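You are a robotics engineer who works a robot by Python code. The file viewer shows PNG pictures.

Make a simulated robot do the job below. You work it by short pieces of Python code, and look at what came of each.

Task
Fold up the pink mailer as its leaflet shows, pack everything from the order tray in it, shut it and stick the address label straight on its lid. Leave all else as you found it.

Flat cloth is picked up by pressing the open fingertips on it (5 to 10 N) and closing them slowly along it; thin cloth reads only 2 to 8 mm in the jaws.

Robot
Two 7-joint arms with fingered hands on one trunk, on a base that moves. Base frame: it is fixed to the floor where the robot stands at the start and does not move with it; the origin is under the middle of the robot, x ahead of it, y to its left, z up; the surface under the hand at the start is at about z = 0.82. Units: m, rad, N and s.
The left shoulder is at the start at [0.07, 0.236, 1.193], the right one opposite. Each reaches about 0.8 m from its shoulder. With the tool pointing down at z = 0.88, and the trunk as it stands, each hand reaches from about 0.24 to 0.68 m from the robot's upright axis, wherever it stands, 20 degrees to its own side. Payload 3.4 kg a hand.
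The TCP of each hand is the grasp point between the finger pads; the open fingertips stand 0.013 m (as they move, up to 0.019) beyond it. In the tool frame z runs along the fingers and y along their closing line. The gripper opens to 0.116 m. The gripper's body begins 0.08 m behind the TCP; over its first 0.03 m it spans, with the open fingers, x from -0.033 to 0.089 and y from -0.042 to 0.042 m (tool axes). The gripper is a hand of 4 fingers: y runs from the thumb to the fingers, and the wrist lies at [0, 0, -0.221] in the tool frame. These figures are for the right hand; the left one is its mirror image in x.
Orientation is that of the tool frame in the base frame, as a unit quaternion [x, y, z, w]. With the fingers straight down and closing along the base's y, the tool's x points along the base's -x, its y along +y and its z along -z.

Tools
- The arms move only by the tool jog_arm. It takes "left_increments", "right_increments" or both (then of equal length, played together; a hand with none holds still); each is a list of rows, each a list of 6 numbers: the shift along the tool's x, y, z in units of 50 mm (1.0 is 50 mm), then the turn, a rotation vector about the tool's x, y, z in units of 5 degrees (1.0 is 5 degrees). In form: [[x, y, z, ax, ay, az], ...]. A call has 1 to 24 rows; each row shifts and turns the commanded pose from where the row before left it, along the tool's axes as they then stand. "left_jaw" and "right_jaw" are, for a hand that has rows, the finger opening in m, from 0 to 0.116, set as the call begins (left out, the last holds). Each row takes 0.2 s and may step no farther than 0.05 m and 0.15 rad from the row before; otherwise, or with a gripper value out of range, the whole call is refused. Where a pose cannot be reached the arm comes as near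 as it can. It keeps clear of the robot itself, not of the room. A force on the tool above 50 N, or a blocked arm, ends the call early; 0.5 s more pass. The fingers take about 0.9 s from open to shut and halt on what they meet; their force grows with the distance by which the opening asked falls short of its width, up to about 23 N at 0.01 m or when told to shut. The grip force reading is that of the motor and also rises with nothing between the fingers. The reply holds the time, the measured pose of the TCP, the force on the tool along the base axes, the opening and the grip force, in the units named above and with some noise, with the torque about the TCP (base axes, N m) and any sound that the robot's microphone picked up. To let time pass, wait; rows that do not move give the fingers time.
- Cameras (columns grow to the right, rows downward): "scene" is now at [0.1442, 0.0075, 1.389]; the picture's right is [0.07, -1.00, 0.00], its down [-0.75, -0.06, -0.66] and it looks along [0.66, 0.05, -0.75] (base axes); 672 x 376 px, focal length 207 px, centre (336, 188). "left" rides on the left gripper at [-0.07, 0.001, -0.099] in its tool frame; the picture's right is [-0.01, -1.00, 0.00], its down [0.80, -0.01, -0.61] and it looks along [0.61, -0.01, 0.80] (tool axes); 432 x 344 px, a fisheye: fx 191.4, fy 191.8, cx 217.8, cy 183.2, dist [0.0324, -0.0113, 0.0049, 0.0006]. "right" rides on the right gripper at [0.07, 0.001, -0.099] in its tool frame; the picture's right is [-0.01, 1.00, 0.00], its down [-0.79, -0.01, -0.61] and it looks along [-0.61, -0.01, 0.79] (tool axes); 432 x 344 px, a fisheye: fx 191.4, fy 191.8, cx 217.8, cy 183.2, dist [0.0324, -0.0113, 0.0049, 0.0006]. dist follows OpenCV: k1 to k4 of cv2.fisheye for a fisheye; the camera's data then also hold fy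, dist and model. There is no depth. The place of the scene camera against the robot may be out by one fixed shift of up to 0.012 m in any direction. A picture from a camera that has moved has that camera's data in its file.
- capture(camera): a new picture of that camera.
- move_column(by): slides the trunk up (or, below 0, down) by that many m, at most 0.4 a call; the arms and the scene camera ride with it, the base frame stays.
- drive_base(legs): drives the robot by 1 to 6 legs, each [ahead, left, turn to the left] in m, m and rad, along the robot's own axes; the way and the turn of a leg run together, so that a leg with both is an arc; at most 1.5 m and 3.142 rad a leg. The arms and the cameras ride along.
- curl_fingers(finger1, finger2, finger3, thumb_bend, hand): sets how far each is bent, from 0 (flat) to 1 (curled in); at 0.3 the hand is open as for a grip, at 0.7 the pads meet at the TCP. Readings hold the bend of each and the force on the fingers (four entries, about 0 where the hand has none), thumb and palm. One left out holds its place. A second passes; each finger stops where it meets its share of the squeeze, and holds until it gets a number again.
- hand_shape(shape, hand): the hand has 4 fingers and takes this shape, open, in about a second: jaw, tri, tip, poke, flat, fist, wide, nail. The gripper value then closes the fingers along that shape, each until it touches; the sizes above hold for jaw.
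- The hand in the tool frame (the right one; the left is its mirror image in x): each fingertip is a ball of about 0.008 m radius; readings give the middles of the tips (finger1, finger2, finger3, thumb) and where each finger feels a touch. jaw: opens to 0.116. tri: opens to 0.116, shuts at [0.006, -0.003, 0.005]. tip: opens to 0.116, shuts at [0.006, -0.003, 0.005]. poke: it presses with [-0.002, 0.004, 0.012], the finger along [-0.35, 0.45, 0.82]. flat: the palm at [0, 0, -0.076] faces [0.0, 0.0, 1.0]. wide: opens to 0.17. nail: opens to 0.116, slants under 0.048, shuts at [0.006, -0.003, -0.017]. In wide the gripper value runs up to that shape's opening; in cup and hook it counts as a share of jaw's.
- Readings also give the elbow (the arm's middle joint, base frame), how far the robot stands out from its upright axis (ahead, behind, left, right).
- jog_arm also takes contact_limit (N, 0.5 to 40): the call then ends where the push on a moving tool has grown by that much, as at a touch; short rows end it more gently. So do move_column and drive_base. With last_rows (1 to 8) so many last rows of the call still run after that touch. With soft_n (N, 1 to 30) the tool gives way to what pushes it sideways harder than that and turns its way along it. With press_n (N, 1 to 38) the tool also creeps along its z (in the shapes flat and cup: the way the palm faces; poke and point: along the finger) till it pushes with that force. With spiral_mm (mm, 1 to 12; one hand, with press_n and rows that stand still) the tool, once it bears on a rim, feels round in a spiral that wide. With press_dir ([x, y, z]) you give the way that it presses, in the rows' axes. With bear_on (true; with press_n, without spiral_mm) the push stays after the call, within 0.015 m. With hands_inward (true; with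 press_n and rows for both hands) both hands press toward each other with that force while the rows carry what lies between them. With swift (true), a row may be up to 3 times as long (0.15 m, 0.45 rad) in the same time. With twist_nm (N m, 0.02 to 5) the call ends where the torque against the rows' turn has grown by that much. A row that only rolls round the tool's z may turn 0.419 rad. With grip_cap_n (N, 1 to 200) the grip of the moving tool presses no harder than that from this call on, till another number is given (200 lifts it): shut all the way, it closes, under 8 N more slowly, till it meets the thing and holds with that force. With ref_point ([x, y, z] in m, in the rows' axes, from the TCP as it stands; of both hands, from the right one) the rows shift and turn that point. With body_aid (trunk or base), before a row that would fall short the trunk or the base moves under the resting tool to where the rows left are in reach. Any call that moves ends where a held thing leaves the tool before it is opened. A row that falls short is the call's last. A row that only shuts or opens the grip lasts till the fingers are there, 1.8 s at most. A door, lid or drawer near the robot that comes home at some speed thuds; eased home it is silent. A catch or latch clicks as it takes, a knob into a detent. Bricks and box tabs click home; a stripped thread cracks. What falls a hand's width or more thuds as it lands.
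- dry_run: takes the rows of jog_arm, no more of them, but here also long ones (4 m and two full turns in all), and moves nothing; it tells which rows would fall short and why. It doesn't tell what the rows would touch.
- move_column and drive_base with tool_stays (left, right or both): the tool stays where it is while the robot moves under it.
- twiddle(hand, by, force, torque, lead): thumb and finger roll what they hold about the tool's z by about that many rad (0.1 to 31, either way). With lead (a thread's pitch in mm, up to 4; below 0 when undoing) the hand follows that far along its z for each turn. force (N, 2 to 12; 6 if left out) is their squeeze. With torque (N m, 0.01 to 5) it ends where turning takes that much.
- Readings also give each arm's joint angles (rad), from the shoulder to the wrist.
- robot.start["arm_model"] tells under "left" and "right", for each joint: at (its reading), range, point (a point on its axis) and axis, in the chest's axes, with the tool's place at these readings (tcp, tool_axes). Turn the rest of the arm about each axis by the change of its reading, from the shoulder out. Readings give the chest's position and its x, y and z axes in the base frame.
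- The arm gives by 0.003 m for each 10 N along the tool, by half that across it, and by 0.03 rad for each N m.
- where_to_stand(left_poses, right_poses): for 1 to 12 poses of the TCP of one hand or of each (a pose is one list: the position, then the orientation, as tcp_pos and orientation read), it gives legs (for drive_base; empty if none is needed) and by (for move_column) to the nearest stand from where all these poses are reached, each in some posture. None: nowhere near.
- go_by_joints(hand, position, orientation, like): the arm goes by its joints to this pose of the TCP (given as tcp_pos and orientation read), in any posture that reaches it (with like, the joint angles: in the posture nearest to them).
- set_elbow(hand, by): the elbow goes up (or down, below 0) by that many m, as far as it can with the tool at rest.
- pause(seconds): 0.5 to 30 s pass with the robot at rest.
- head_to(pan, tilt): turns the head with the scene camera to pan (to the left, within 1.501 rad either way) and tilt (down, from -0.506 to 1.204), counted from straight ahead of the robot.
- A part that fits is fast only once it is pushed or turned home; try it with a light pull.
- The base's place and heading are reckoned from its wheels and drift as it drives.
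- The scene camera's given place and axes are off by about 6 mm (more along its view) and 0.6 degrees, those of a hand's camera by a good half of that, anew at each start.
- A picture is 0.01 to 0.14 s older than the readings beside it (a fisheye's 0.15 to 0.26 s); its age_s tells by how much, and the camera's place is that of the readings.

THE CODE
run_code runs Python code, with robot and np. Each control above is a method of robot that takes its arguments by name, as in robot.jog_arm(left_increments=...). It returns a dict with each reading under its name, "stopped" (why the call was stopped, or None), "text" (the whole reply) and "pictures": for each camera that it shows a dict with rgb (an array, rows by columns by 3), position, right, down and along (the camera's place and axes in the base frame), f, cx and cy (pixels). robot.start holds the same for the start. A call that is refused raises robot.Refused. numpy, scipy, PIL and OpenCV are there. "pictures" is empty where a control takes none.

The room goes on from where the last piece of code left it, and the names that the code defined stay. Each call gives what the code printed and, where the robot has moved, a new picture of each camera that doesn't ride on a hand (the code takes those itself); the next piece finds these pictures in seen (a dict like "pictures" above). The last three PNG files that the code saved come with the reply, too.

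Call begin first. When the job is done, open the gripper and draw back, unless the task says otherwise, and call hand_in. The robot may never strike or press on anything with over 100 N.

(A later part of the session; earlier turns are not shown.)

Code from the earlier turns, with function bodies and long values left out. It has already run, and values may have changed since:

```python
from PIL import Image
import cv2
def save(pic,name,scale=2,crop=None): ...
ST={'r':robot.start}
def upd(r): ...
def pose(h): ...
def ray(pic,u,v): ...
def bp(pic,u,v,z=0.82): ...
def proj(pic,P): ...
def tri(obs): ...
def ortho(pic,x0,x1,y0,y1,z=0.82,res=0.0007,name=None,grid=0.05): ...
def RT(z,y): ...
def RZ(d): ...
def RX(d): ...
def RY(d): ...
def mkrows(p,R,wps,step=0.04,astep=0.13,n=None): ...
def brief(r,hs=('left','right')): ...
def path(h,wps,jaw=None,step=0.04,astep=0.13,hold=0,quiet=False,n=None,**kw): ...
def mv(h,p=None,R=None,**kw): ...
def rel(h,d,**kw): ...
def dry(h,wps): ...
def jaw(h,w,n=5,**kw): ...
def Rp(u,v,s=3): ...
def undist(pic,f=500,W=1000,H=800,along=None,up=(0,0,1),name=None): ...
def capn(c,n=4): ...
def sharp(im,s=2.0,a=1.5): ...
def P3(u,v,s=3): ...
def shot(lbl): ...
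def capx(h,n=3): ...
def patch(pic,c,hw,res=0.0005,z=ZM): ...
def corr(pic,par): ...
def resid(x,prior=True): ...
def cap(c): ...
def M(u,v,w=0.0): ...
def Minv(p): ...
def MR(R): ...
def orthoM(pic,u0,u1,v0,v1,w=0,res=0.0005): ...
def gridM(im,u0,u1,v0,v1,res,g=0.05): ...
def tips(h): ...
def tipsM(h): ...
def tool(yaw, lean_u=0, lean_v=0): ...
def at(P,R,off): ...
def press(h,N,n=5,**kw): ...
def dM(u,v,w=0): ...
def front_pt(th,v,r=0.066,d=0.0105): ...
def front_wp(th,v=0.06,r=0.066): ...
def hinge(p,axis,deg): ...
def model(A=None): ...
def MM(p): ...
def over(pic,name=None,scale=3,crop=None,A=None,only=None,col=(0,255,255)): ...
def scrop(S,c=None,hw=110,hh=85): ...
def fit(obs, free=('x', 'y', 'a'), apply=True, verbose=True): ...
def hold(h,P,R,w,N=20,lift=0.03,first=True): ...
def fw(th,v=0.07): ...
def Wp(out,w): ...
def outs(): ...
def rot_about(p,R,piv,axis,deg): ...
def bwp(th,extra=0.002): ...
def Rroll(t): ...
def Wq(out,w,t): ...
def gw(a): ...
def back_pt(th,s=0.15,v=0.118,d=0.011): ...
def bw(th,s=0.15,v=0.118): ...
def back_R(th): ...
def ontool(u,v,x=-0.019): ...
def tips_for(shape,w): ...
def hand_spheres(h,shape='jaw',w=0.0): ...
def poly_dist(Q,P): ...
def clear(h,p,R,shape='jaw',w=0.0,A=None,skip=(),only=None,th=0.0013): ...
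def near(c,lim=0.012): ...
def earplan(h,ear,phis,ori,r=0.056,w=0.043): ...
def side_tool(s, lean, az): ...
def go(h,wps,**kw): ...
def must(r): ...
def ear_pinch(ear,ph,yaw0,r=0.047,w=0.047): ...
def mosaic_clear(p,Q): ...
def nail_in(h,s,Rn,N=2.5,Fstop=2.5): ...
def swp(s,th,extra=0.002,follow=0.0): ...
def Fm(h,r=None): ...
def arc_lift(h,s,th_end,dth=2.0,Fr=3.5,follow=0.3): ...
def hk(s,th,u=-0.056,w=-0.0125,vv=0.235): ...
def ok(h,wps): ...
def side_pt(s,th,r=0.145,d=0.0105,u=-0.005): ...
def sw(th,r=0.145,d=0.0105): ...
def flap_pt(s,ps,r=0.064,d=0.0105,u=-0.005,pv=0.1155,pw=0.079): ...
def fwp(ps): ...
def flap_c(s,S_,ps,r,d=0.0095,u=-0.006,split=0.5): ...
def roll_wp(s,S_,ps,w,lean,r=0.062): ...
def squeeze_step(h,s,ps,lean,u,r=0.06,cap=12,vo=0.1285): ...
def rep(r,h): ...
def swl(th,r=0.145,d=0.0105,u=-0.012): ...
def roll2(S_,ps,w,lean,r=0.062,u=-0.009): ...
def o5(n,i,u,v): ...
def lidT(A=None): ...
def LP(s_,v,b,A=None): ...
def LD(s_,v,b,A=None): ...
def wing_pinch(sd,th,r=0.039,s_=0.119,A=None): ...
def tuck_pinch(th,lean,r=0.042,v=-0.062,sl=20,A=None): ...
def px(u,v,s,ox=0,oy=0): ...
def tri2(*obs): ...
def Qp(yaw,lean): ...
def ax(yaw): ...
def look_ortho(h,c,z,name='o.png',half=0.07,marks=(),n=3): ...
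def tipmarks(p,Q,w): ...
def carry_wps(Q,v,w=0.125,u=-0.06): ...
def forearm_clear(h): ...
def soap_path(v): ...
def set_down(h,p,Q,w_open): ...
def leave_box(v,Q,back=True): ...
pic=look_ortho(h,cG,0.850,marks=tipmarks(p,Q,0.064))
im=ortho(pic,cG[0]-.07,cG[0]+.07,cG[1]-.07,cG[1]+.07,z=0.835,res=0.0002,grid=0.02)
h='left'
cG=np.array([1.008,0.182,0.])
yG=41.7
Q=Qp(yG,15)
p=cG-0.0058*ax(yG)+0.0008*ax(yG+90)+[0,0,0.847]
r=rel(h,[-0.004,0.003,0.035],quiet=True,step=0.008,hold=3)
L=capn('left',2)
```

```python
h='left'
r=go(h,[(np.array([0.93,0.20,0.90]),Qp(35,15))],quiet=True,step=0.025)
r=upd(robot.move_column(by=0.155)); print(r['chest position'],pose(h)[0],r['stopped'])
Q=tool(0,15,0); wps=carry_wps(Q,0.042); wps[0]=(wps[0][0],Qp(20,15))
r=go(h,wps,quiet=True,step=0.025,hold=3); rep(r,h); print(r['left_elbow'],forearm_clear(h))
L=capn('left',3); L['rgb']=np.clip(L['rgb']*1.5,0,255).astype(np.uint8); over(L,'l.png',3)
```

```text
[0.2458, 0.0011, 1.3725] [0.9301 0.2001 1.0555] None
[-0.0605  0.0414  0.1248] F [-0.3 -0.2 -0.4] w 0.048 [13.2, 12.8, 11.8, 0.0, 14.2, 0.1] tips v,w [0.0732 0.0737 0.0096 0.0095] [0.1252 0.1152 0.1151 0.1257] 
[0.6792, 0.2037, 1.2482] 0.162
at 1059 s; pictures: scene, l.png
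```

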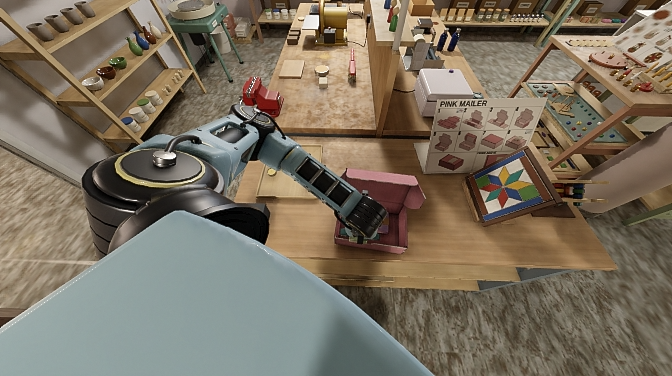

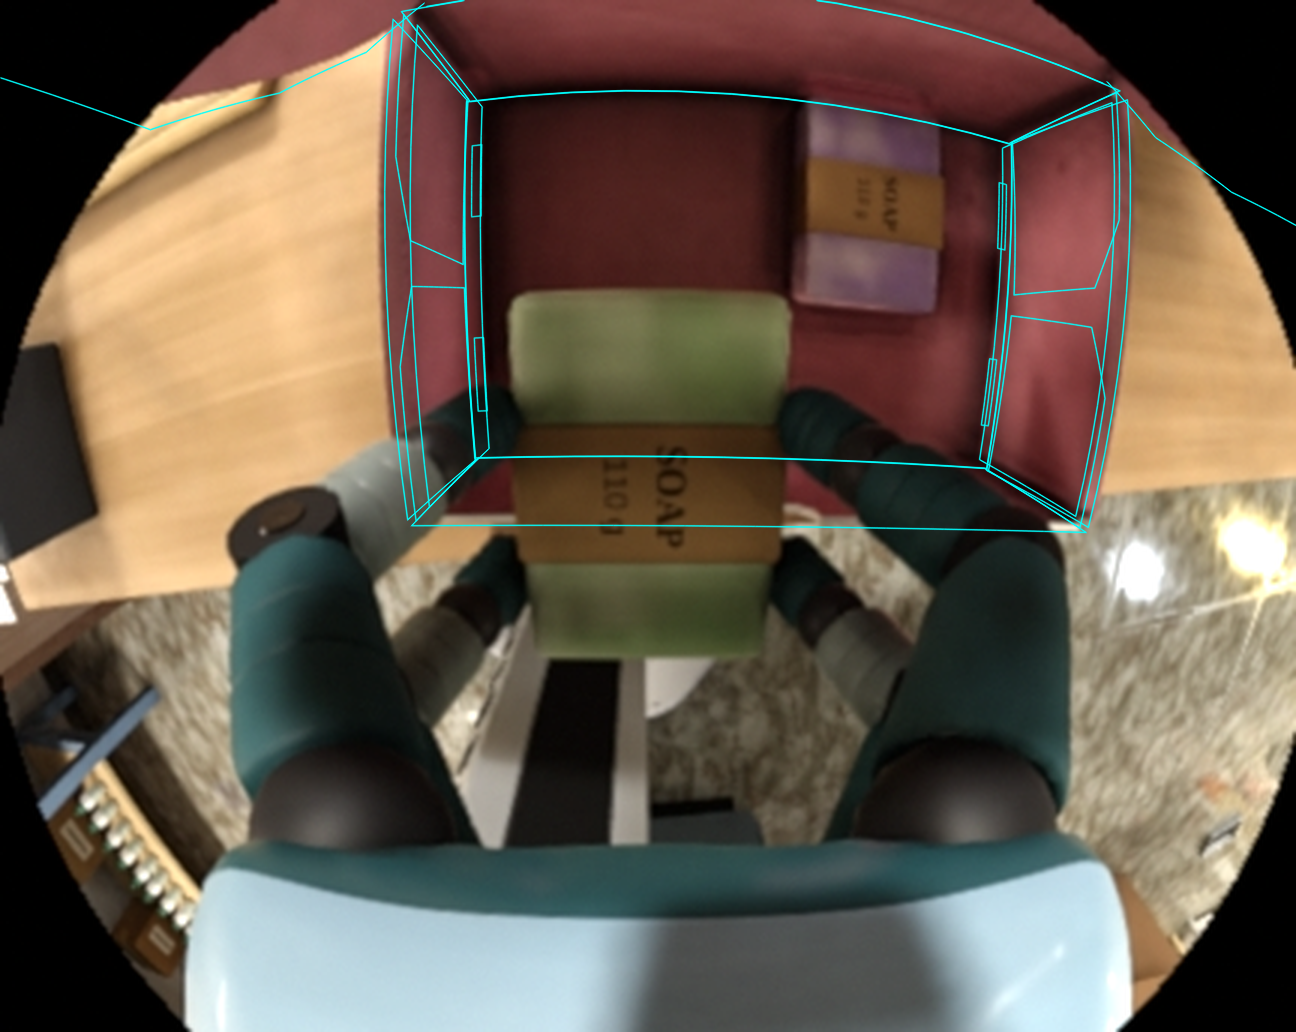

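```python
h='left'; Q=tool(0,15,0)
for wp in soap_path(0.042):
    r=go(h,[wp],quiet=True,step=0.012,hold=1); rep(r,h); print('  forearm axis to lid parts',forearm_clear(h))
    assert forearm_clear(h)>0.052 and np.linalg.norm(Fm(h))<5
r=set_down(h,M(0.020,0.042,0.018),Q,0.061)
assert Minv(pose(h)[0])[2]<0.027
L=capn('left',2); L['rgb']=np.clip(L['rgb']*1.8,0,255).astype(np.uint8); over(L,'l.png',2)
r=leave_box(0.042,Q)
r=go(h,[(np.array([0.77,0.19,1.0]),Qp(10,15)),(np.array([0.88,0.26,1.12]),Qp(5,12))],quiet=True); rep(r,h)
r=upd(robot.move_column(by=-0.21)); print(r['chest position'],pose(h)[0],r['stopped'],r['left_elbow'])
cT=np.array([1.016,0.298,0.]); yT=5
Q=Qp(yT,11); p=cT-0.001*ax(yT)+[0,0,0.844]
r=go(h,[(p+[0,0,0.05],Q)],jaw=0.06,quiet=True,hold=3); rep(r,h); print(r['left_elbow'])
pic=look_ortho(h,cT,0.846,marks=tipmarks(p,Q,0.06))
```

```text
[-0.0344  0.0427  0.1079] F [-0.5 -0.6 -0.8] w 0.048 [13.3, 12.8, 12.0, 0.0, 14.1, 0.1] tips v,w [0.0747 0.0748 0.0107 0.011 ] [0.1084 0.0985 0.0981 0.1086] 
  forearm axis to lid parts 0.137
[-0.0232  0.0424  0.0856] F [-1.2 -0.5 -1.2] w 0.048 [13.3, 12.8, 11.9, 0.0, 14.2, 0.0] tips v,w [0.0743 0.0746 0.0105 0.0106] [0.0861 0.0762 0.0758 0.0863] 
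  forearm axis to lid parts 0.119
[0.0024 0.0417 0.0543] F [-1.  -0.3 -0.7] w 0.048 [13.3, 12.8, 11.8, 0.1, 14.2, 0.0] tips v,w [0.0735 0.074  0.0099 0.0098] [0.0548 0.045  0.0445 0.0549] 
  forearm axis to lid parts 0.088
[0.0165 0.0405 0.0361] F [ 0.   0.  -1.4] w 0.048 [13.3, 12.7, 11.8, 0.1, 14.1, 0.0] tips v,w [0.0723 0.0727 0.0086 0.0087] [0.0363 0.0265 0.0266 0.0371] 
  forearm axis to lid parts 0.072
t=1065.8 STOPPED: stopped in row 7 (left hand): the force on the tool changed by as much as was asked; the commanded pose now lies on the row's line, as far along as the tool got 
 L p=[ 0.6943 -0.0657  0.8445] z=[ 0.26 -0.01 -0.97] y=[0.03 1.   0.  ] F=[-0.6  0.1 -0.3] w=0.0482 gf=14.0 ff=[13.6, 13.5, 12.7, 0.0, 14.3, 0.0]
  >> left joints allow a turn about the tool's z of: [3.84, -3.142]
  >> stopped in row 7 (left hand): the force on the tool changed by as much as was asked; the commanded pose now lies on the row's line, as far along as the tool got
[0.0192 0.0442 0.023 ] F [-0.6  0.1 -0.3] w 0.0482 [13.6, 13.5, 12.7, 0.0, 14.3, 0.0] tips v,w [0.0762 0.0764 0.0123 0.0125] [0.0235 0.0135 0.0132 0.0238] stopped in row 7 (left hand): the force on the tool changed by as much as was asked; the commanded pose now lies on the row's line, as far along as the tool got
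   >> stopped in row 7 (left hand): the force on the tool changed by as much as was asked; the commanded pose now lies on the row's line, as far along as the tool got
t=1067.5 
 L p=[ 0.694  -0.0656  0.8448] z=[ 0.26 -0.01 -0.96] y=[ 0.03  1.   -0.  ] F=[-0.9  0.6 -0.7] w=0.0611 gf=0.0 ff=[0.0, 0.0, 0.0, 0.1, 0.0, 0.1]
  >> left joints allow a turn about the tool's z of: [3.84, -3.142]
[0.192  0.3783 0.2974] F [-0.1 -0.1 -1. ] w 0.0612 [0.0, 0.0, 0.0, 0.0, 0.0, 0.1] tips v,w [0.4202 0.4143 0.337  0.3421] [0.2965 0.2883 0.2884 0.2962] 
[0.2442, 0.0031, 1.1605] [0.8784 0.2595 0.9103] None [0.5661, 0.396, 1.1854]
[0.3243 0.4213 0.0696] F [ 0.  -0.2  0.4] w 0.0599 [0.1, 0.0, 0.1, 0.0, 0.1, 0.1] tips v,w [0.4611 0.4575 0.3819 0.3858] [0.0682 0.0618 0.0611 0.0688] 
[0.6648, 0.3045, 1.1314]
at 1080 s; pictures: scene, l.png, o.png
```

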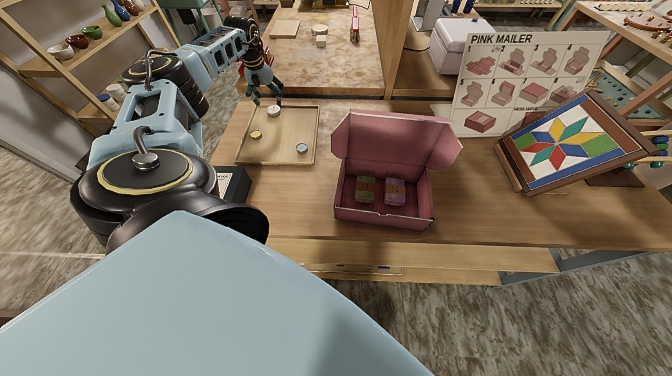

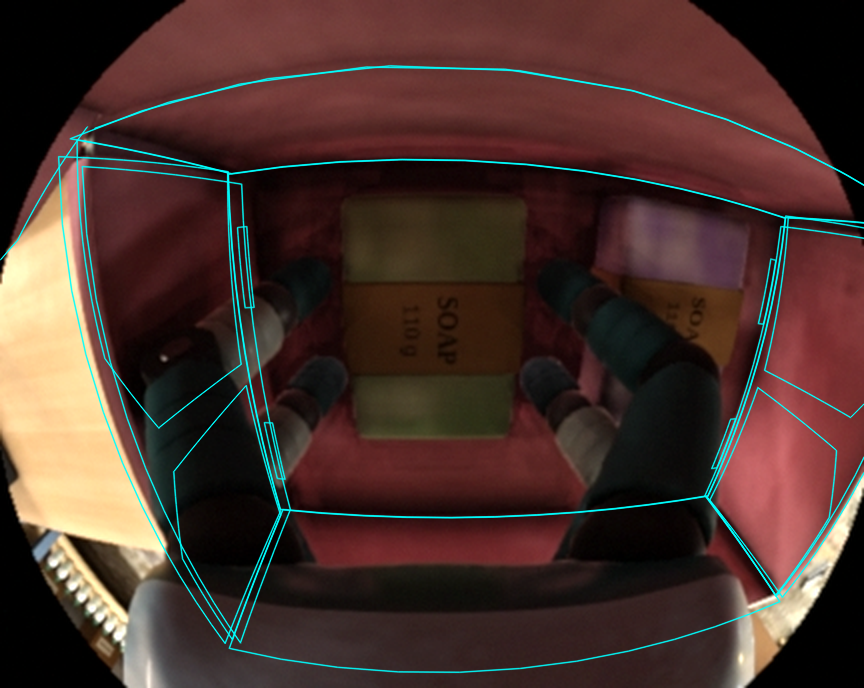

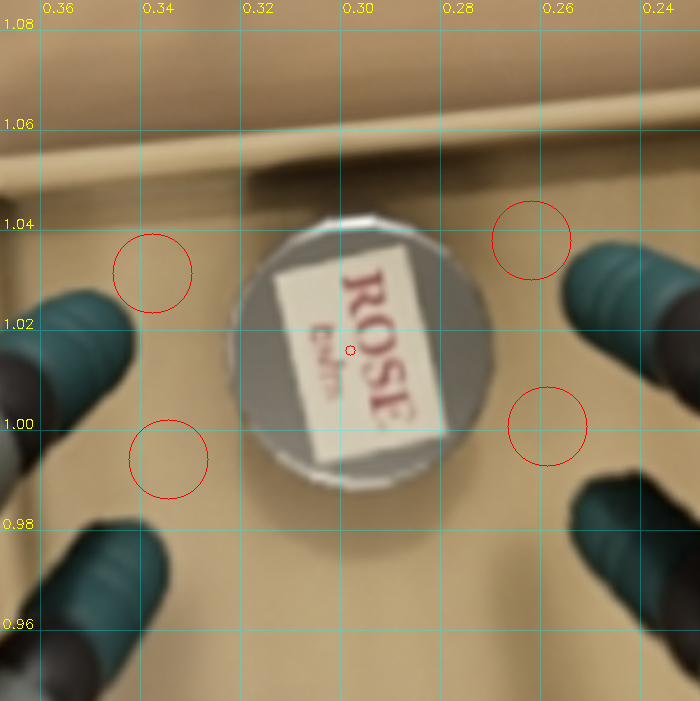

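```python
h='left'
cT=np.array([1.0155,0.296,0.])
for ln in (7,9,11):
    Q=Qp(yT,ln); p=cT-0.001*ax(yT)+[0,0,0.842]
    t=robot.dry_run(left_increments=mkrows(*pose(h),[(p+[0,0,0.03],Q),(p,Q)],step=0.02))['text']
    if 'every row is in reach' in t: break
print('lean',ln)
r=go(h,[(p+[0,0,0.03],Q)],jaw=0.056,quiet=True,hold=2); print(pose(h)[0]-p)
r=mv(h,p,Q,quiet=True,step=0.005,contact_limit=2); print(pose(h)[0]-p,tips(h)[:,2].round(4))
assert pose(h)[0][2]<0.847
r=jaw(h,0.02,n=6,grip_cap_n=8); print(r['left_touch'],tips(h)[:,2].round(4))
zg=pose(h)[0][2]
r=rel(h,[-0.004,0.0,0.03],quiet=True,step=0.008,hold=3); rep(r,h); print(r['left_mean force'])
L=capn('left',2); save(L,'l.png',2)
```

```text
lean 7
[0.0015 0.0003 0.0311]
[ 0.001  -0.0019 -0.0004] [0.8393 0.8342 0.8343 0.8405]
t=1084.9 
 L p=[1.0155 0.294  0.8417] z=[ 0.12  0.01 -0.99] y=[-0.09  1.    0.  ] F=[-0.4 -1.1 -0.4] w=0.0366 gf=8.3 ff=[7.2, 6.6, 7.3, 0.1, 6.2, 0.1]
  >> left joints allow a turn about the tool's z of: [1.396, -4.363]
[[-0.0164, 0.0201, 0.0036], [0.0157, 0.0207, 0.0054], [0.0162, -0.0205, 0.0058], [-0.0149, -0.021, 0.0051]] [0.8409 0.8366 0.8359 0.8397]
[0.3224 0.4168 0.0504] F [ 1.2 -0.4  0.7] w 0.0366 [7.3, 6.5, 7.1, 0.1, 6.3, 0.0] tips v,w [0.4446 0.4394 0.3883 0.3945] [0.0496 0.0453 0.0446 0.0484] 
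[-0.06, -0.49, 0.06]
at 1086 s; pictures: scene, l.png
```

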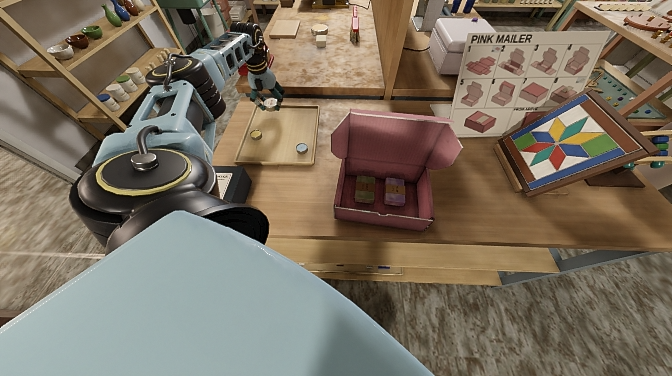

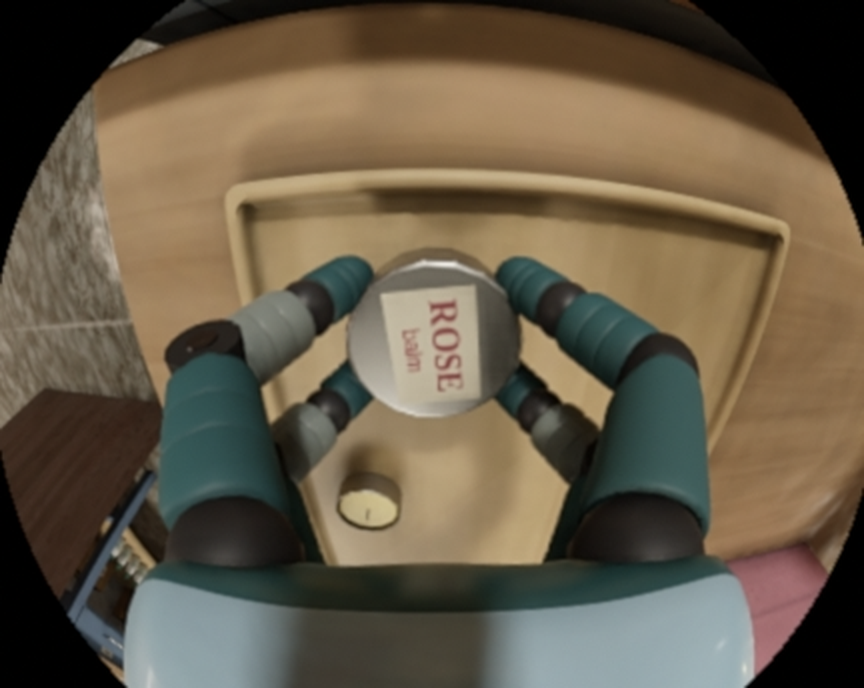

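```python
h='left'
c2=np.array([0.885,0.225,0.])
Q=Qp(0,7)
r=go(h,[(c2+[0,0,0.875],Q),(c2+[0,0,0.851],Q)],quiet=True,step=0.02,hold=1)
r=set_down(h,c2+[0,0,0.837],Q,0.052)
pc=pose(h)[0]+Q.apply([0,0,0.005]); Q=Qp(0,0)
r=mv(h,np.r_[pc[:2],0.8465],Q,quiet=True,hold=2); r=mv(h,np.r_[pc[:2],0.8425],Q,quiet=True,step=0.002,hold=1); print(pose(h)[0],tips(h)[:,2].round(4),Fm(h).round(1))
r=jaw(h,0.02,n=6,grip_cap_n=8); print(r['left_touch'],tips(h)[:,2].round(4))
r=rel(h,[0.0,0.0,0.03],quiet=True,step=0.008,hold=2); rep(r,h)
r=upd(robot.move_column(by=0.215)); print(r['chest position'],pose(h)[0],r['stopped'])
Q=tool(0,0,0)
wps=[(np.array([0.77,0.19,1.0]),Q),(np.array([0.64,0.125,0.965]),Q),(M(-0.085,0.12,0.135),Q),(M(-0.085,0.0,0.125),Q),(M(-0.07,0.0,0.12),Q)]
for (a,Qa),(b,Qb) in zip(wps[:-1],wps[1:]):
    print(min(list(clear(h,a+(b-a)*t,Qb,'jaw',0.04).items())[0][::-1] for t in np.linspace(0,1,6)))
for u,w in ((-0.06,0.105),(-0.043,0.10),(-0.043,0.06),(-0.043,0.02)): print(u,w,list(clear(h,M(u,0,w),Q,'jaw',0.045).items())[:3])
L=capn('left',2); save(L,'l.png',2)
```

```text
t=1090.5 STOPPED: stopped in row 5 (left hand): the force on the tool changed by as much as was asked; the commanded pose now lies on the row's line, as far along as the tool got 
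 L p=[0.8849 0.2245 0.841 ] z=[ 0.12  0.   -0.99] y=[0. 1. 0.] F=[-1.  -0.4 -0.3] w=0.0370 gf=7.6 ff=[7.3, 6.8, 7.1, 0.1, 6.4, 0.1]
  >> left joints allow a turn about the tool's z of: [2.094, -3.84]
  >> stopped in row 5 (left hand): the force on the tool changed by as much as was asked; the commanded pose now lies on the row's line, as far along as the tool got
[0.199  0.3412 0.0195] F [-1.  -0.4 -0.3] w 0.037 [7.3, 6.8, 7.1, 0.1, 6.4, 0.1] tips v,w [0.3675 0.3657 0.3159 0.317 ] [0.0187 0.0145 0.013  0.0174] stopped in row 5 (left hand): the force on the tool changed by as much as was asked; the commanded pose now lies on the row's line, as far along as the tool got
   >> stopped in row 5 (left hand): the force on the tool changed by as much as was asked; the commanded pose now lies on the row's line, as far along as the tool got
t=1092.3 
 L p=[0.8834 0.2254 0.8437] z=[ 0.12  0.   -0.99] y=[0. 1. 0.] F=[ 0.8 -0.3 -0.4] w=0.0528 gf=0.1 ff=[0.0, 0.0, 0.0, 0.1, 0.0, 0.0]
  >> left joints allow a turn about the tool's z of: [2.094, -3.84]
[0.8852 0.2249 0.8448] [0.8405 0.8404 0.8406 0.8413] [-0.5  0.8  0.3]
t=1095.4 
 L p=[0.8841 0.2252 0.8447] z=[ 0.  0. -1.] y=[0. 1. 0.] F=[-0.3  0.  -0.4] w=0.0331 gf=8.1 ff=[7.7, 3.4, 7.9, 0.0, 3.3, 0.0]
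  >> left joints allow a turn about the tool's z of: [1.92, -4.014]
[[-0.0157, 0.0205, 0.0047], [0.0171, 0.0189, 0.0045], [0.0167, -0.0213, 0.004], [-0.0178, -0.0193, 0.0035]] [0.8406 0.841  0.8411 0.8408]
[0.1982 0.3417 0.0526] F [-0.4 -1.  -0.7] w 0.0331 [7.9, 3.8, 7.9, 0.1, 3.3, 0.0] tips v,w [0.3669 0.3622 0.3159 0.3211] [0.0485 0.0489 0.049  0.0487] 
[0.246, 0.0032, 1.3756] [0.883  0.2253 1.0893] None
((0.0521, 'dist'), 'wL')
((0.0336, 'cam'), 'wL')
((0.0329, 'cam'), 'tuck')
((0.0227, 'cam'), 'tuck')
-0.06 0.105 [('F', (0.0128, 'tip')), ('tuck', (0.0217, 'cam')), ('lid', (0.0587, 'cam'))]
-0.043 0.1 [('F', (0.0152, 'tip')), ('tuck', (0.0165, 'cam')), ('lid', (0.0413, 'cam'))]
-0.043 0.06 [('F', (0.0067, 'dist')), ('tuck', (0.0241, 'wrist')), ('lid', (0.0381, 'cam'))]
-0.043 0.02 [('F', (0.0046, 'dist')), ('base', (0.0057, 'tip')), ('tuck', (0.0236, 'wrist'))]
at 1100 s; pictures: scene, l.png
```

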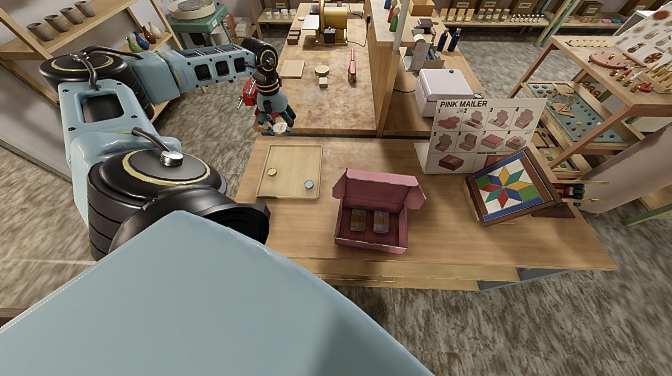

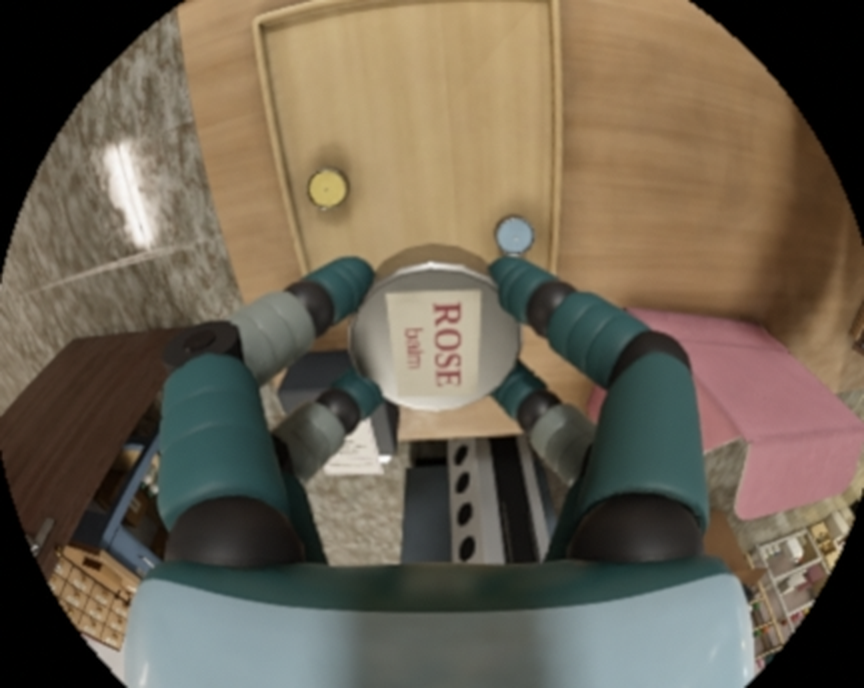

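```python
h='left'; Q=tool(0,0,0)
r=go(h,wps,quiet=True,step=0.025,hold=2); rep(r,h); print(forearm_clear(h))
r=go(h,[(M(-0.055,0,0.11),Q),(M(-0.0425,0,0.102),Q)],quiet=True,step=0.01,hold=3); rep(r,h); print(forearm_clear(h))
L=capn('left',3); L['rgb']=np.clip(L['rgb']*1.5,0,255).astype(np.uint8); over(L,'l.png',2)
r=go(h,[(M(-0.0425,0,0.04),Q)],quiet=True,step=0.008,contact_limit=2,hold=1); rep(r,h); print(forearm_clear(h))
assert not r['stopped']
r=set_down(h,M(-0.0425,0,0.016),Q,0.048) 
L=capn('left',3); L['rgb']=np.clip(L['rgb']*1.8,0,255).astype(np.uint8); over(L,'l2.png',2)
```

```text
[-0.07    0.0014  0.119 ] F [-0.5 -0.5 -0.3] w 0.0333 [6.4, 1.5, 6.5, 0.0, 2.0, 0.0] tips v,w [ 0.026   0.0233 -0.0234 -0.0216] [0.1148 0.1147 0.1156 0.1153] 
0.132
[-0.0419  0.0007  0.1024] F [-0.2  0.2 -0.4] w 0.033 [6.6, 1.4, 6.6, 0.1, 1.4, 0.1] tips v,w [ 0.025   0.0227 -0.024  -0.0226] [0.0984 0.0985 0.0988 0.0983] 
0.1
[-0.0421  0.0006  0.0397] F [ 0.1  0.5 -0.9] w 0.033 [6.4, 1.5, 6.6, 0.0, 1.4, 0.0] tips v,w [ 0.0251  0.0224 -0.0243 -0.0225] [0.0357 0.0358 0.0361 0.0356] 
0.076
t=1114.8 STOPPED: stopped in row 8 (left hand): the force on the tool changed by as much as was asked; the commanded pose now lies on the row's line, as far along as the tool got 
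 L p=[ 0.6305 -0.1094  0.8405] z=[-0. -0. -1.] y=[ 0.04  1.   -0.  ] F=[-0.4  0.2 -0.8] w=0.0341 gf=6.2 ff=[7.4, 1.8, 7.4, 0.1, 1.8, 0.0]
  >> left joints allow a turn about the tool's z of: [3.316, -3.316]
  >> stopped in row 8 (left hand): the force on the tool changed by as much as was asked; the commanded pose now lies on the row's line, as far along as the tool got
[-0.043  -0.0018  0.019 ] F [-0.4  0.2 -0.8] w 0.0341 [7.4, 1.8, 7.4, 0.1, 1.8, 0.0] tips v,w [ 0.0227  0.0201 -0.0266 -0.0231] [0.0149 0.015  0.0155 0.0149] stopped in row 8 (left hand): the force on the tool changed by as much as was asked; the commanded pose now lies on the row's line, as far along as the tool got
   >> stopped in row 8 (left hand): the force on the tool changed by as much as was asked; the commanded pose now lies on the row's line, as far along as the tool got
t=1116.5 
 L p=[ 0.6303 -0.1092  0.8404] z=[-0. -0. -1.] y=[ 0.04  1.   -0.  ] F=[ 0.9 -0.3  1.5] w=0.0478 gf=0.1 ff=[0.0, 0.0, 0.0, 0.0, 0.1, 0.0]
  >> left joints allow a turn about the tool's z of: [3.316, -3.316]
at 1117 s; pictures: scene, l.png, l2.png
```

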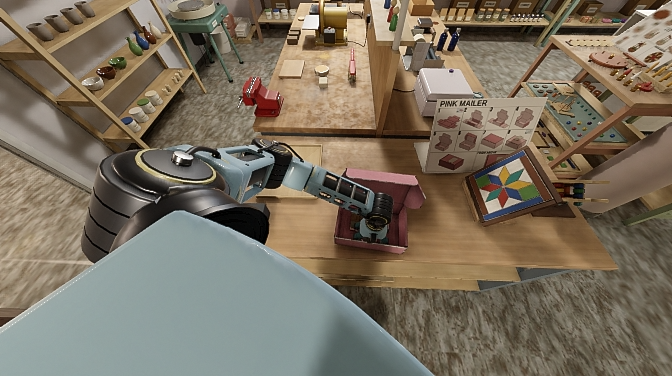

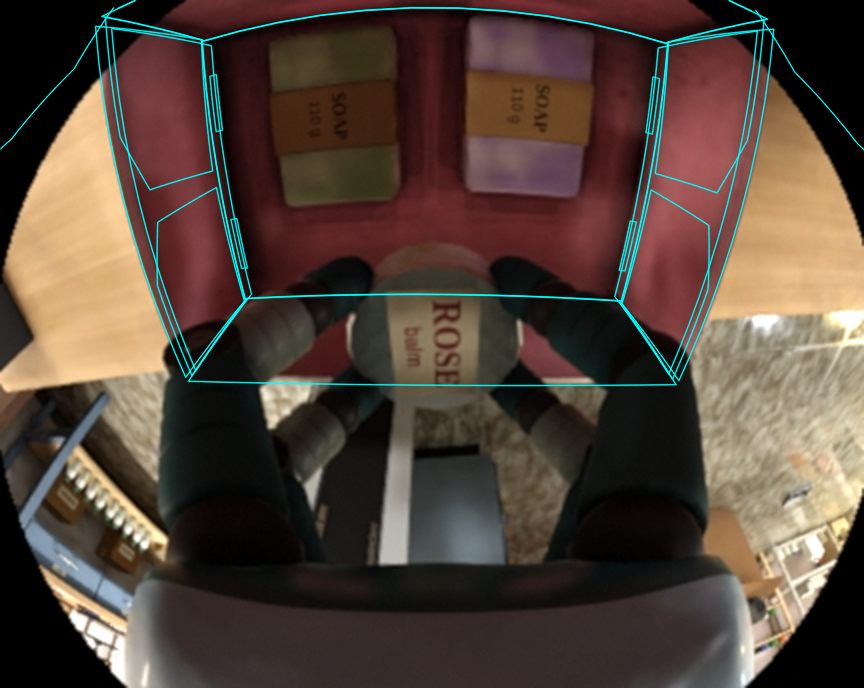

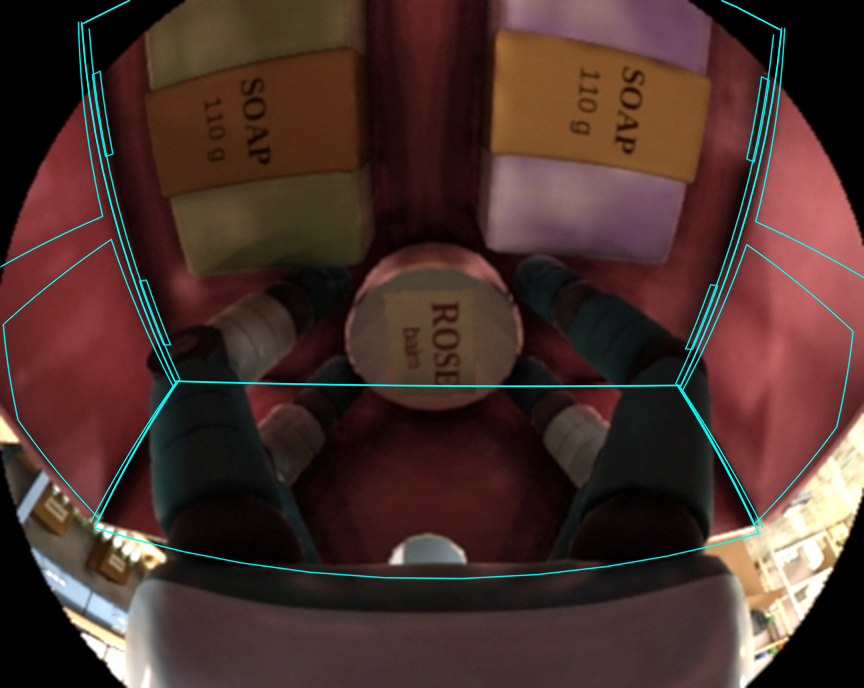

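```python
h='left'; Q=tool(0,0,0)
def out_front(v):
    Q=tool(0,0,0)
    r=go(h,[(M(-0.0425,v,0.104),Q)],quiet=True,step=0.012)
    r=go(h,[(M(-0.07,v,0.12),Q),(M(-0.085,0.12,0.135),Q),(np.array([0.64,0.125,0.965]),Q),(np.array([0.77,0.19,1.0]),Q)],quiet=True,step=0.03); return r
r=out_front(-0.001)
cB=np.array([0.838,0.148,0.]); Q=Qp(5,0); p=cB+[0,0,0.840]
r=go(h,[(cB+[0,0.02,0.96],Q),(p+[0,0,0.045],Q)],jaw=0.038,quiet=True,hold=3); rep(r,h)
pic=look_ortho(h,cB,0.841,half=0.05,marks=tipmarks(p,Q,0.038))
```

```text
[0.1539 0.2609 0.0631] F [0.4 0.2 0.6] w 0.0378 [0.1, 0.0, 0.0, 0.1, 0.1, 0.1] tips v,w [0.2907 0.2855 0.2319 0.2364] [0.0579 0.0578 0.058  0.0595]
at 1125 s; pictures: scene, o.png
```

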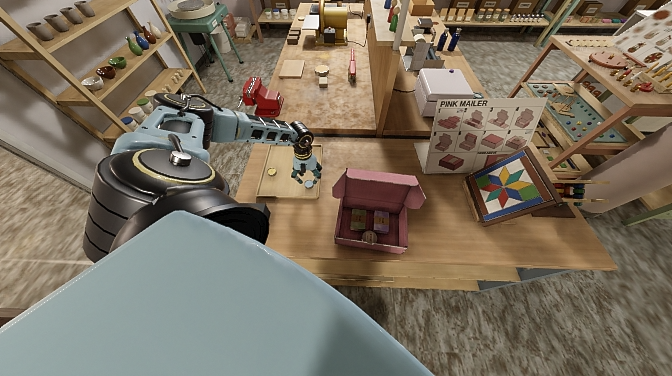

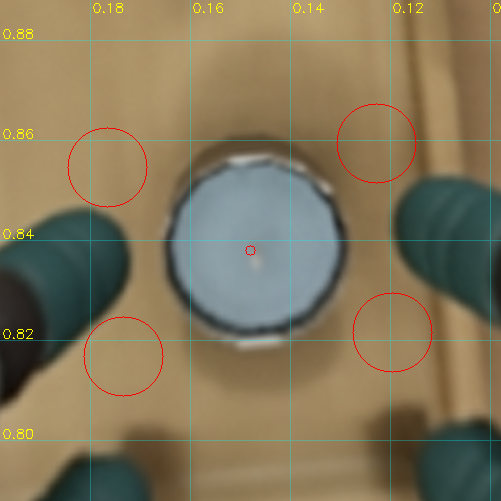

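```python
h='left'
cB=np.array([0.838,0.147,0.]); Q=Qp(92,0); p=cB+[0,0,0.8395]
r=go(h,[(p+[0,0,0.035],Q)],quiet=True,hold=3); print(pose(h)[0]-p)
pic=look_ortho(h,cB,0.841,half=0.05,marks=tipmarks(p,Q,0.038))
r=mv(h,p,Q,quiet=True,step=0.005,contact_limit=2); print(pose(h)[0]-p,tips(h)[:,2].round(4))
assert pose(h)[0][2]<0.844
r=jaw(h,0.008,n=7,grip_cap_n=5); print(r['left_touch'],tips(h)[:,2].round(4))
r=rel(h,[0,0.002,0.035],quiet=True,step=0.008,hold=3); rep(r,h)
L=capn('left',2); save(L,'l.png',2)
```

```text
[-0.0013 -0.0001  0.0347]
[0.0017 0.     0.    ] [0.8343 0.8343 0.8344 0.8358]
t=1132.3 
 L p=[0.8399 0.1472 0.8395] z=[-0. -0. -1.] y=[-1.   -0.03  0.  ] F=[-0.1  0.   0.4] w=0.0176 gf=5.1 ff=[5.5, 1.9, 5.7, 0.1, 1.1, 0.0]
  >> left joints allow a turn about the tool's z of: [3.665, -2.094]
[[-0.0147, 0.011, 0.004], [0.0147, 0.0112, 0.0055], [0.0152, -0.0109, 0.0037], [-0.0148, -0.0125, 0.0028]] [0.8351 0.8375 0.8356 0.837 ]
[0.1577 0.2646 0.0537] F [1.  0.5 0.1] w 0.0176 [5.5, 1.8, 5.6, 0.0, 1.1, 0.0] tips v,w [0.2828 0.2446 0.2468 0.2836] [0.0493 0.0518 0.0498 0.0511]
at 1134 s; pictures: scene, o.png, l.png
```

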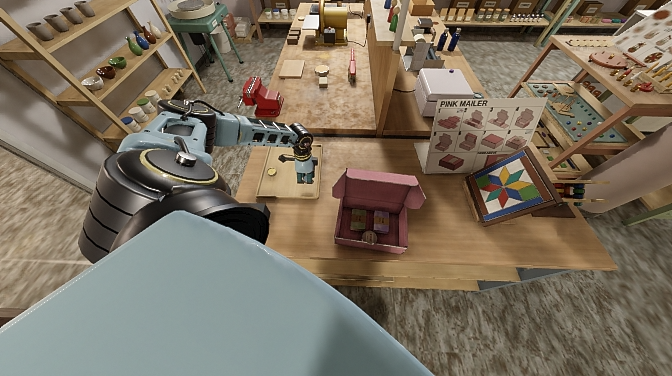

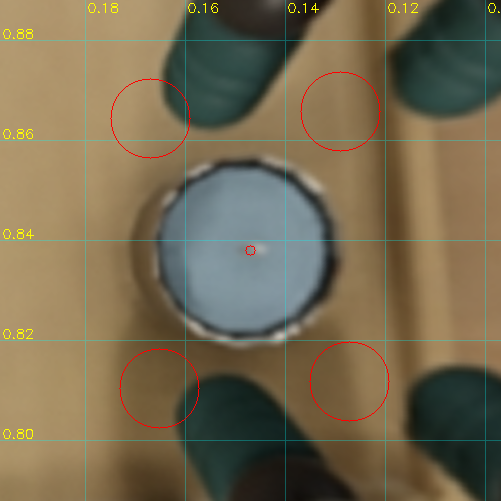

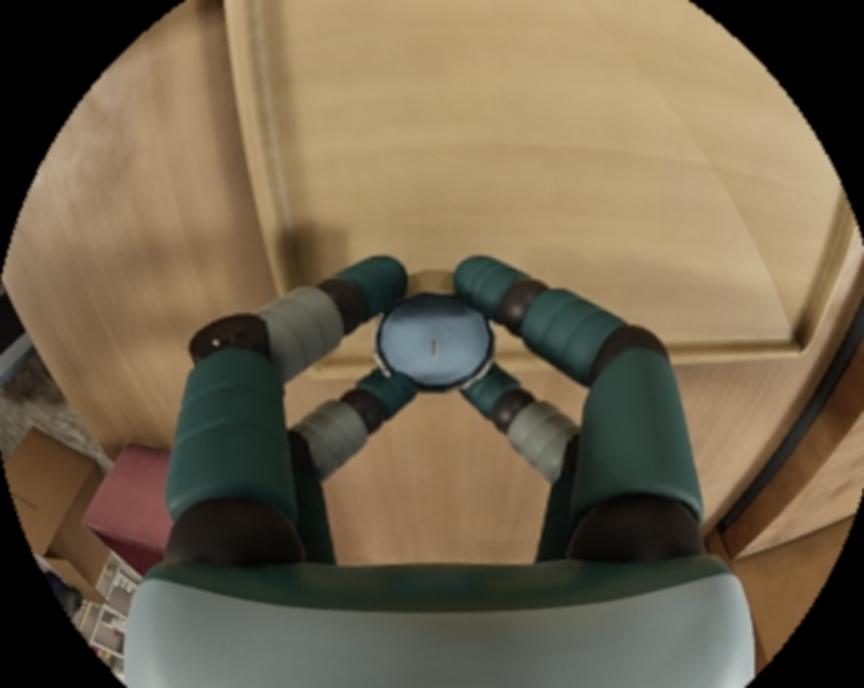

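```python
h='left'; Q=tool(0,0,0)
def put_light(v,Q0):
    wps=[(np.r_[pose(h)[0][:2]+[0,0.01],0.94],Q0),(np.array([0.77,0.19,0.98]),Q),(np.array([0.64,0.125,0.965]),Q),(M(-0.085,0.12,0.135),Q),(M(-0.085,v,0.125),Q),(M(-0.07,v,0.12),Q)]
    r=go(h,wps,quiet=True,step=0.025,hold=1); rep(r,h)
    assert not r['stopped'] and min(r[h+'_finger forces'][0],r[h+'_finger forces'][2])>1
    r=go(h,[(M(-0.055,v,0.11),Q),(M(-0.0425,v,0.102),Q)],quiet=True,step=0.01,hold=2); print(forearm_clear(h))
    r=go(h,[(M(-0.0425,v,0.035),Q)],quiet=True,step=0.008,contact_limit=2,hold=1); rep(r,h); print(forearm_clear(h))
    assert not r['stopped']
    r=mv(h,M(-0.0425,v,0.013),Q,quiet=True,step=0.003,contact_limit=1.5); print(Minv(pose(h)[0]).round(4),tipsM(h)[:,2].round(4))
    assert Minv(pose(h)[0])[2]<0.021
    r=jaw(h,0.028,n=5)
    L=capn('left',3); L['rgb']=np.clip(L['rgb']*1.8,0,255).astype(np.uint8); over(L,'l2.png',2)
put_light(-0.053,Qp(70,0))
```

```text
[-0.0718 -0.0553  0.1175] F [-0.4  0.5 -0.1] w 0.0175 [4.9, 1.5, 5.0, 0.0, 1.2, 0.0] tips v,w [-0.0411 -0.043  -0.0705 -0.0684] [0.1131 0.1154 0.1133 0.1151] 
0.099
[-0.0426 -0.0531  0.0356] F [ 0.4  0.5 -0.1] w 0.0175 [4.9, 1.4, 4.9, 0.1, 1.2, 0.0] tips v,w [-0.0388 -0.0416 -0.0683 -0.0661] [0.0313 0.0322 0.0313 0.0331] 
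0.078
t=1149.1 STOPPED: stopped in row 8 (left hand): the force on the tool changed by as much as was asked; the commanded pose now lies on the row's line, as far along as the tool got 
 L p=[ 0.6285 -0.161   0.836 ] z=[ 0. -0. -1.] y=[ 0.04  1.   -0.  ] F=[-0.8  0.4 -0.6] w=0.0175 gf=5.0 ff=[5.4, 1.6, 5.3, 0.0, 1.1, 0.0]
  >> left joints allow a turn about the tool's z of: [3.316, -3.316]
  >> stopped in row 8 (left hand): the force on the tool changed by as much as was asked; the commanded pose now lies on the row's line, as far along as the tool got
[-0.0431 -0.0534  0.0145] [0.0101 0.011  0.0103 0.0121]
t=1151.1 
 L p=[ 0.6291 -0.1603  0.8379] z=[-0. -0. -1.] y=[ 0.04  1.   -0.  ] F=[-0.4  2.   2.7] w=0.0282 gf=0.1 ff=[0.0, 3.0, 0.1, 0.0, 0.0, 0.0]
  >> left joints allow a turn about the tool's z of: [3.316, -3.316]
at 1151 s; pictures: scene, l2.png
```

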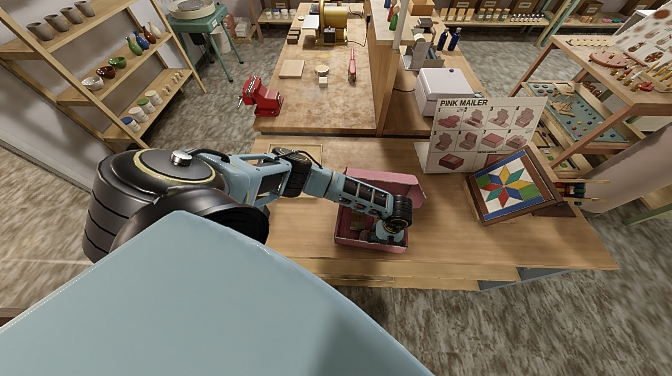

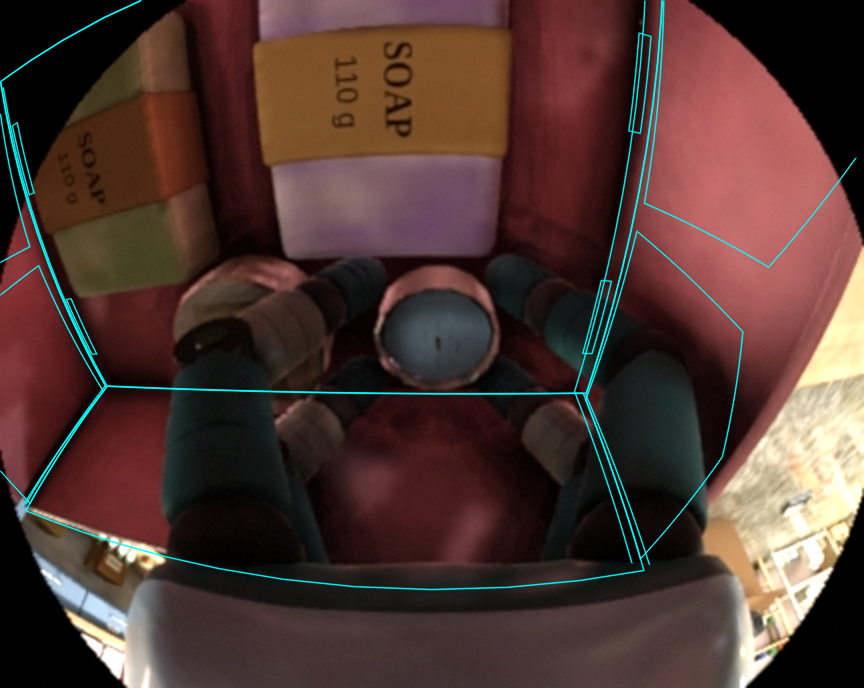

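```python
h='left'
r=out_front(-0.053)
r=upd(robot.move_column(by=-0.06))
cY=np.array([0.8835,0.320,0.]); Q=Qp(92,0); p=cY+[0,0,0.8395]
r=go(h,[(cY+[-0.03,-0.04,0.93],Qp(50,0)),(p+[0,0,0.035],Q)],jaw=0.038,quiet=True,hold=3); rep(r,h)
pic=look_ortho(h,cY,0.841,half=0.05,marks=tipmarks(p,Q,0.038))
```

```text
[0.1947 0.4359 0.051 ] F [ 0.1 -0.3 -0.1] w 0.0374 [0.0, 0.1, 0.1, 0.1, 0.0, 0.1] tips v,w [0.4529 0.4147 0.419  0.4565] [0.0453 0.0457 0.0462 0.0459]
at 1163 s; pictures: scene, o.png
```

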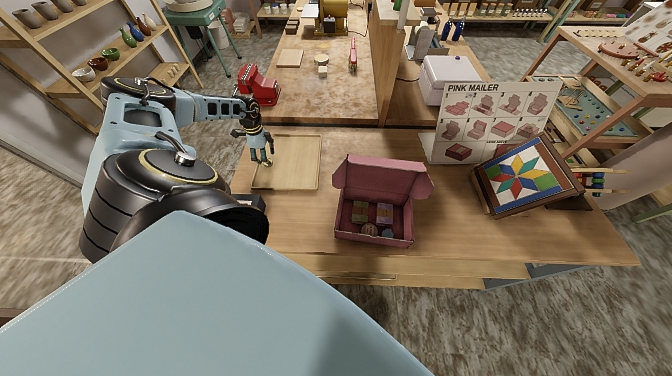

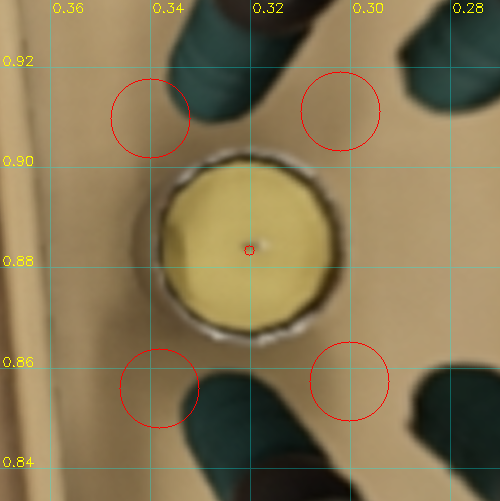

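```python
h='left'
r=mv(h,p,Q,quiet=True,step=0.005,contact_limit=2); print(pose(h)[0]-p,tips(h)[:,2].round(4))
assert pose(h)[0][2]<0.844
r=jaw(h,0.008,n=7,grip_cap_n=5); print(r['left_touch'],tips(h)[:,2].round(4))
r=rel(h,[-0.002,-0.002,0.035],quiet=True,step=0.008,hold=2); rep(r,h)
assert 0.012<r['left_grip_width']<0.025
r=upd(robot.move_column(by=0.06))
Q=tool(0,0,0)
put_light(0.052,Qp(70,0))
```

```text
[-0.0006 -0.0006  0.0012] [0.8353 0.8354 0.8356 0.8356]
t=1166.5 
 L p=[0.883  0.3196 0.8408] z=[-0.  0. -1.] y=[-1.   -0.03  0.  ] F=[-0.1  0.7 -0.5] w=0.0140 gf=4.9 ff=[1.3, 6.5, 1.1, 0.0, 6.6, 0.1]
  >> left joints allow a turn about the tool's z of: [3.142, -2.793]
[[-0.0148, 0.0109, 0.0033], [0.0135, 0.0108, 0.0037], [0.0153, -0.0099, 0.0023], [-0.0153, -0.0104, 0.0038]] [0.8374 0.8371 0.8373 0.8366]
[0.1914 0.4332 0.0542] F [-0.8 -0.  -1.1] w 0.0146 [1.0, 7.4, 0.9, 0.0, 7.6, 0.1] tips v,w [0.4511 0.413  0.4151 0.4541] [0.0517 0.0506 0.0506 0.0499] 
[-0.0691  0.0502  0.1188] F [-0.3  0.3  0.2] w 0.0153 [0.9, 8.0, 0.9, 0.0, 8.0, 0.0] tips v,w [0.0629 0.0634 0.0373 0.0367] [0.1157 0.1156 0.1165 0.1147] 
Traceback (most recent call last):
  File "code144", line 9, in <module>
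    put_light(0.052,Qp(70,0))
    ~~~~~~~~~^^^^^^^^^^^^^^^^
  File "code142", line 5, in put_light
    assert not r['stopped'] and min(r[h+'_finger forces'][0],r[h+'_finger forces'][2])>1
           ^^^^^^^^^^^^^^^^^^^^^^^^^^^^^^^^^^^^^^^^^^^^^^^^^^^^^^^^^^^^^^^^^^^^^^^^^^^^^
AssertionError
at 1178 s; pictures: scene
```

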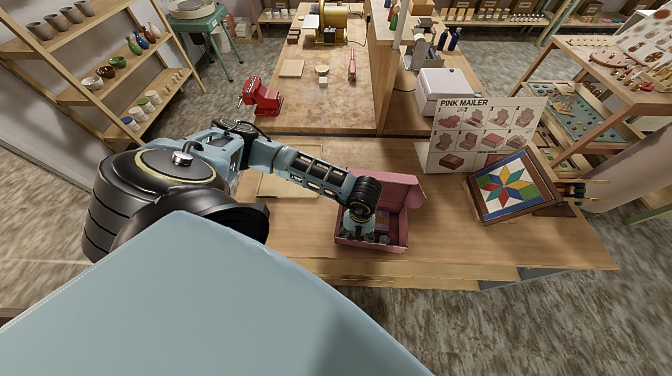

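```python
h='left'; Q=tool(0,0,0); v=0.052
L=capn('left',2); L['rgb']=np.clip(L['rgb']*1.5,0,255).astype(np.uint8); over(L,'l.png',2)
r=go(h,[(M(-0.055,v,0.11),Q),(M(-0.044,v,0.102),Q)],quiet=True,step=0.01,hold=2); print(forearm_clear(h))
r=go(h,[(M(-0.044,v,0.04),Q)],quiet=True,step=0.008,contact_limit=2,hold=1); rep(r,h); print(forearm_clear(h))
assert not r['stopped']
r=mv(h,M(-0.044,v,0.014),Q,quiet=True,step=0.003,contact_limit=1.5); print(Minv(pose(h)[0]).round(4),tipsM(h)[:,2].round(4))
assert Minv(pose(h)[0])[2]<0.022
r=jaw(h,0.028,n=5,grip_cap_n=200)
r=go(h,[(M(-0.044,v,0.104),Q)],quiet=True,step=0.012)
r=go(h,[(M(-0.07,v,0.12),Q),(M(-0.07,0.0,0.13),tool(0,15,0))],quiet=True,jaw=0.1,hold=3)
L=capn('left',3); L['rgb']=np.clip(L['rgb']*1.8,0,255).astype(np.uint8); over(L,'l2.png',3)
```

```text
0.1
[-0.0443  0.0526  0.039 ] F [0.2 0.2 0.3] w 0.0154 [1.0, 8.0, 0.8, 0.0, 8.1, 0.0] tips v,w [0.0652 0.0658 0.0397 0.039 ] [0.0358 0.0359 0.0368 0.0348] 
0.078
t=1184.0 STOPPED: stopped in row 4 (left hand): the force on the tool changed by as much as was asked; the commanded pose now lies on the row's line, as far along as the tool got 
 L p=[ 0.6325 -0.0561  0.8569] z=[-0.  0. -1.] y=[ 0.04  1.   -0.  ] F=[ 0.3  0.8 -0.2] w=0.0156 gf=5.3 ff=[1.2, 8.2, 1.4, 0.0, 8.7, 0.0]
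  >> left joints allow a turn about the tool's z of: [3.491, -3.491]
  >> stopped in row 4 (left hand): the force on the tool changed by as much as was asked; the commanded pose now lies on the row's line, as far along as the tool got
[-0.0429  0.0516  0.0354] [0.0317 0.0323 0.0315 0.0312]
Traceback (most recent call last):
  File "code145", line 7, in <module>
    assert Minv(pose(h)[0])[2]<0.022
           ^^^^^^^^^^^^^^^^^^^^^^^^^
AssertionError
at 1184 s; pictures: scene, l.png
```

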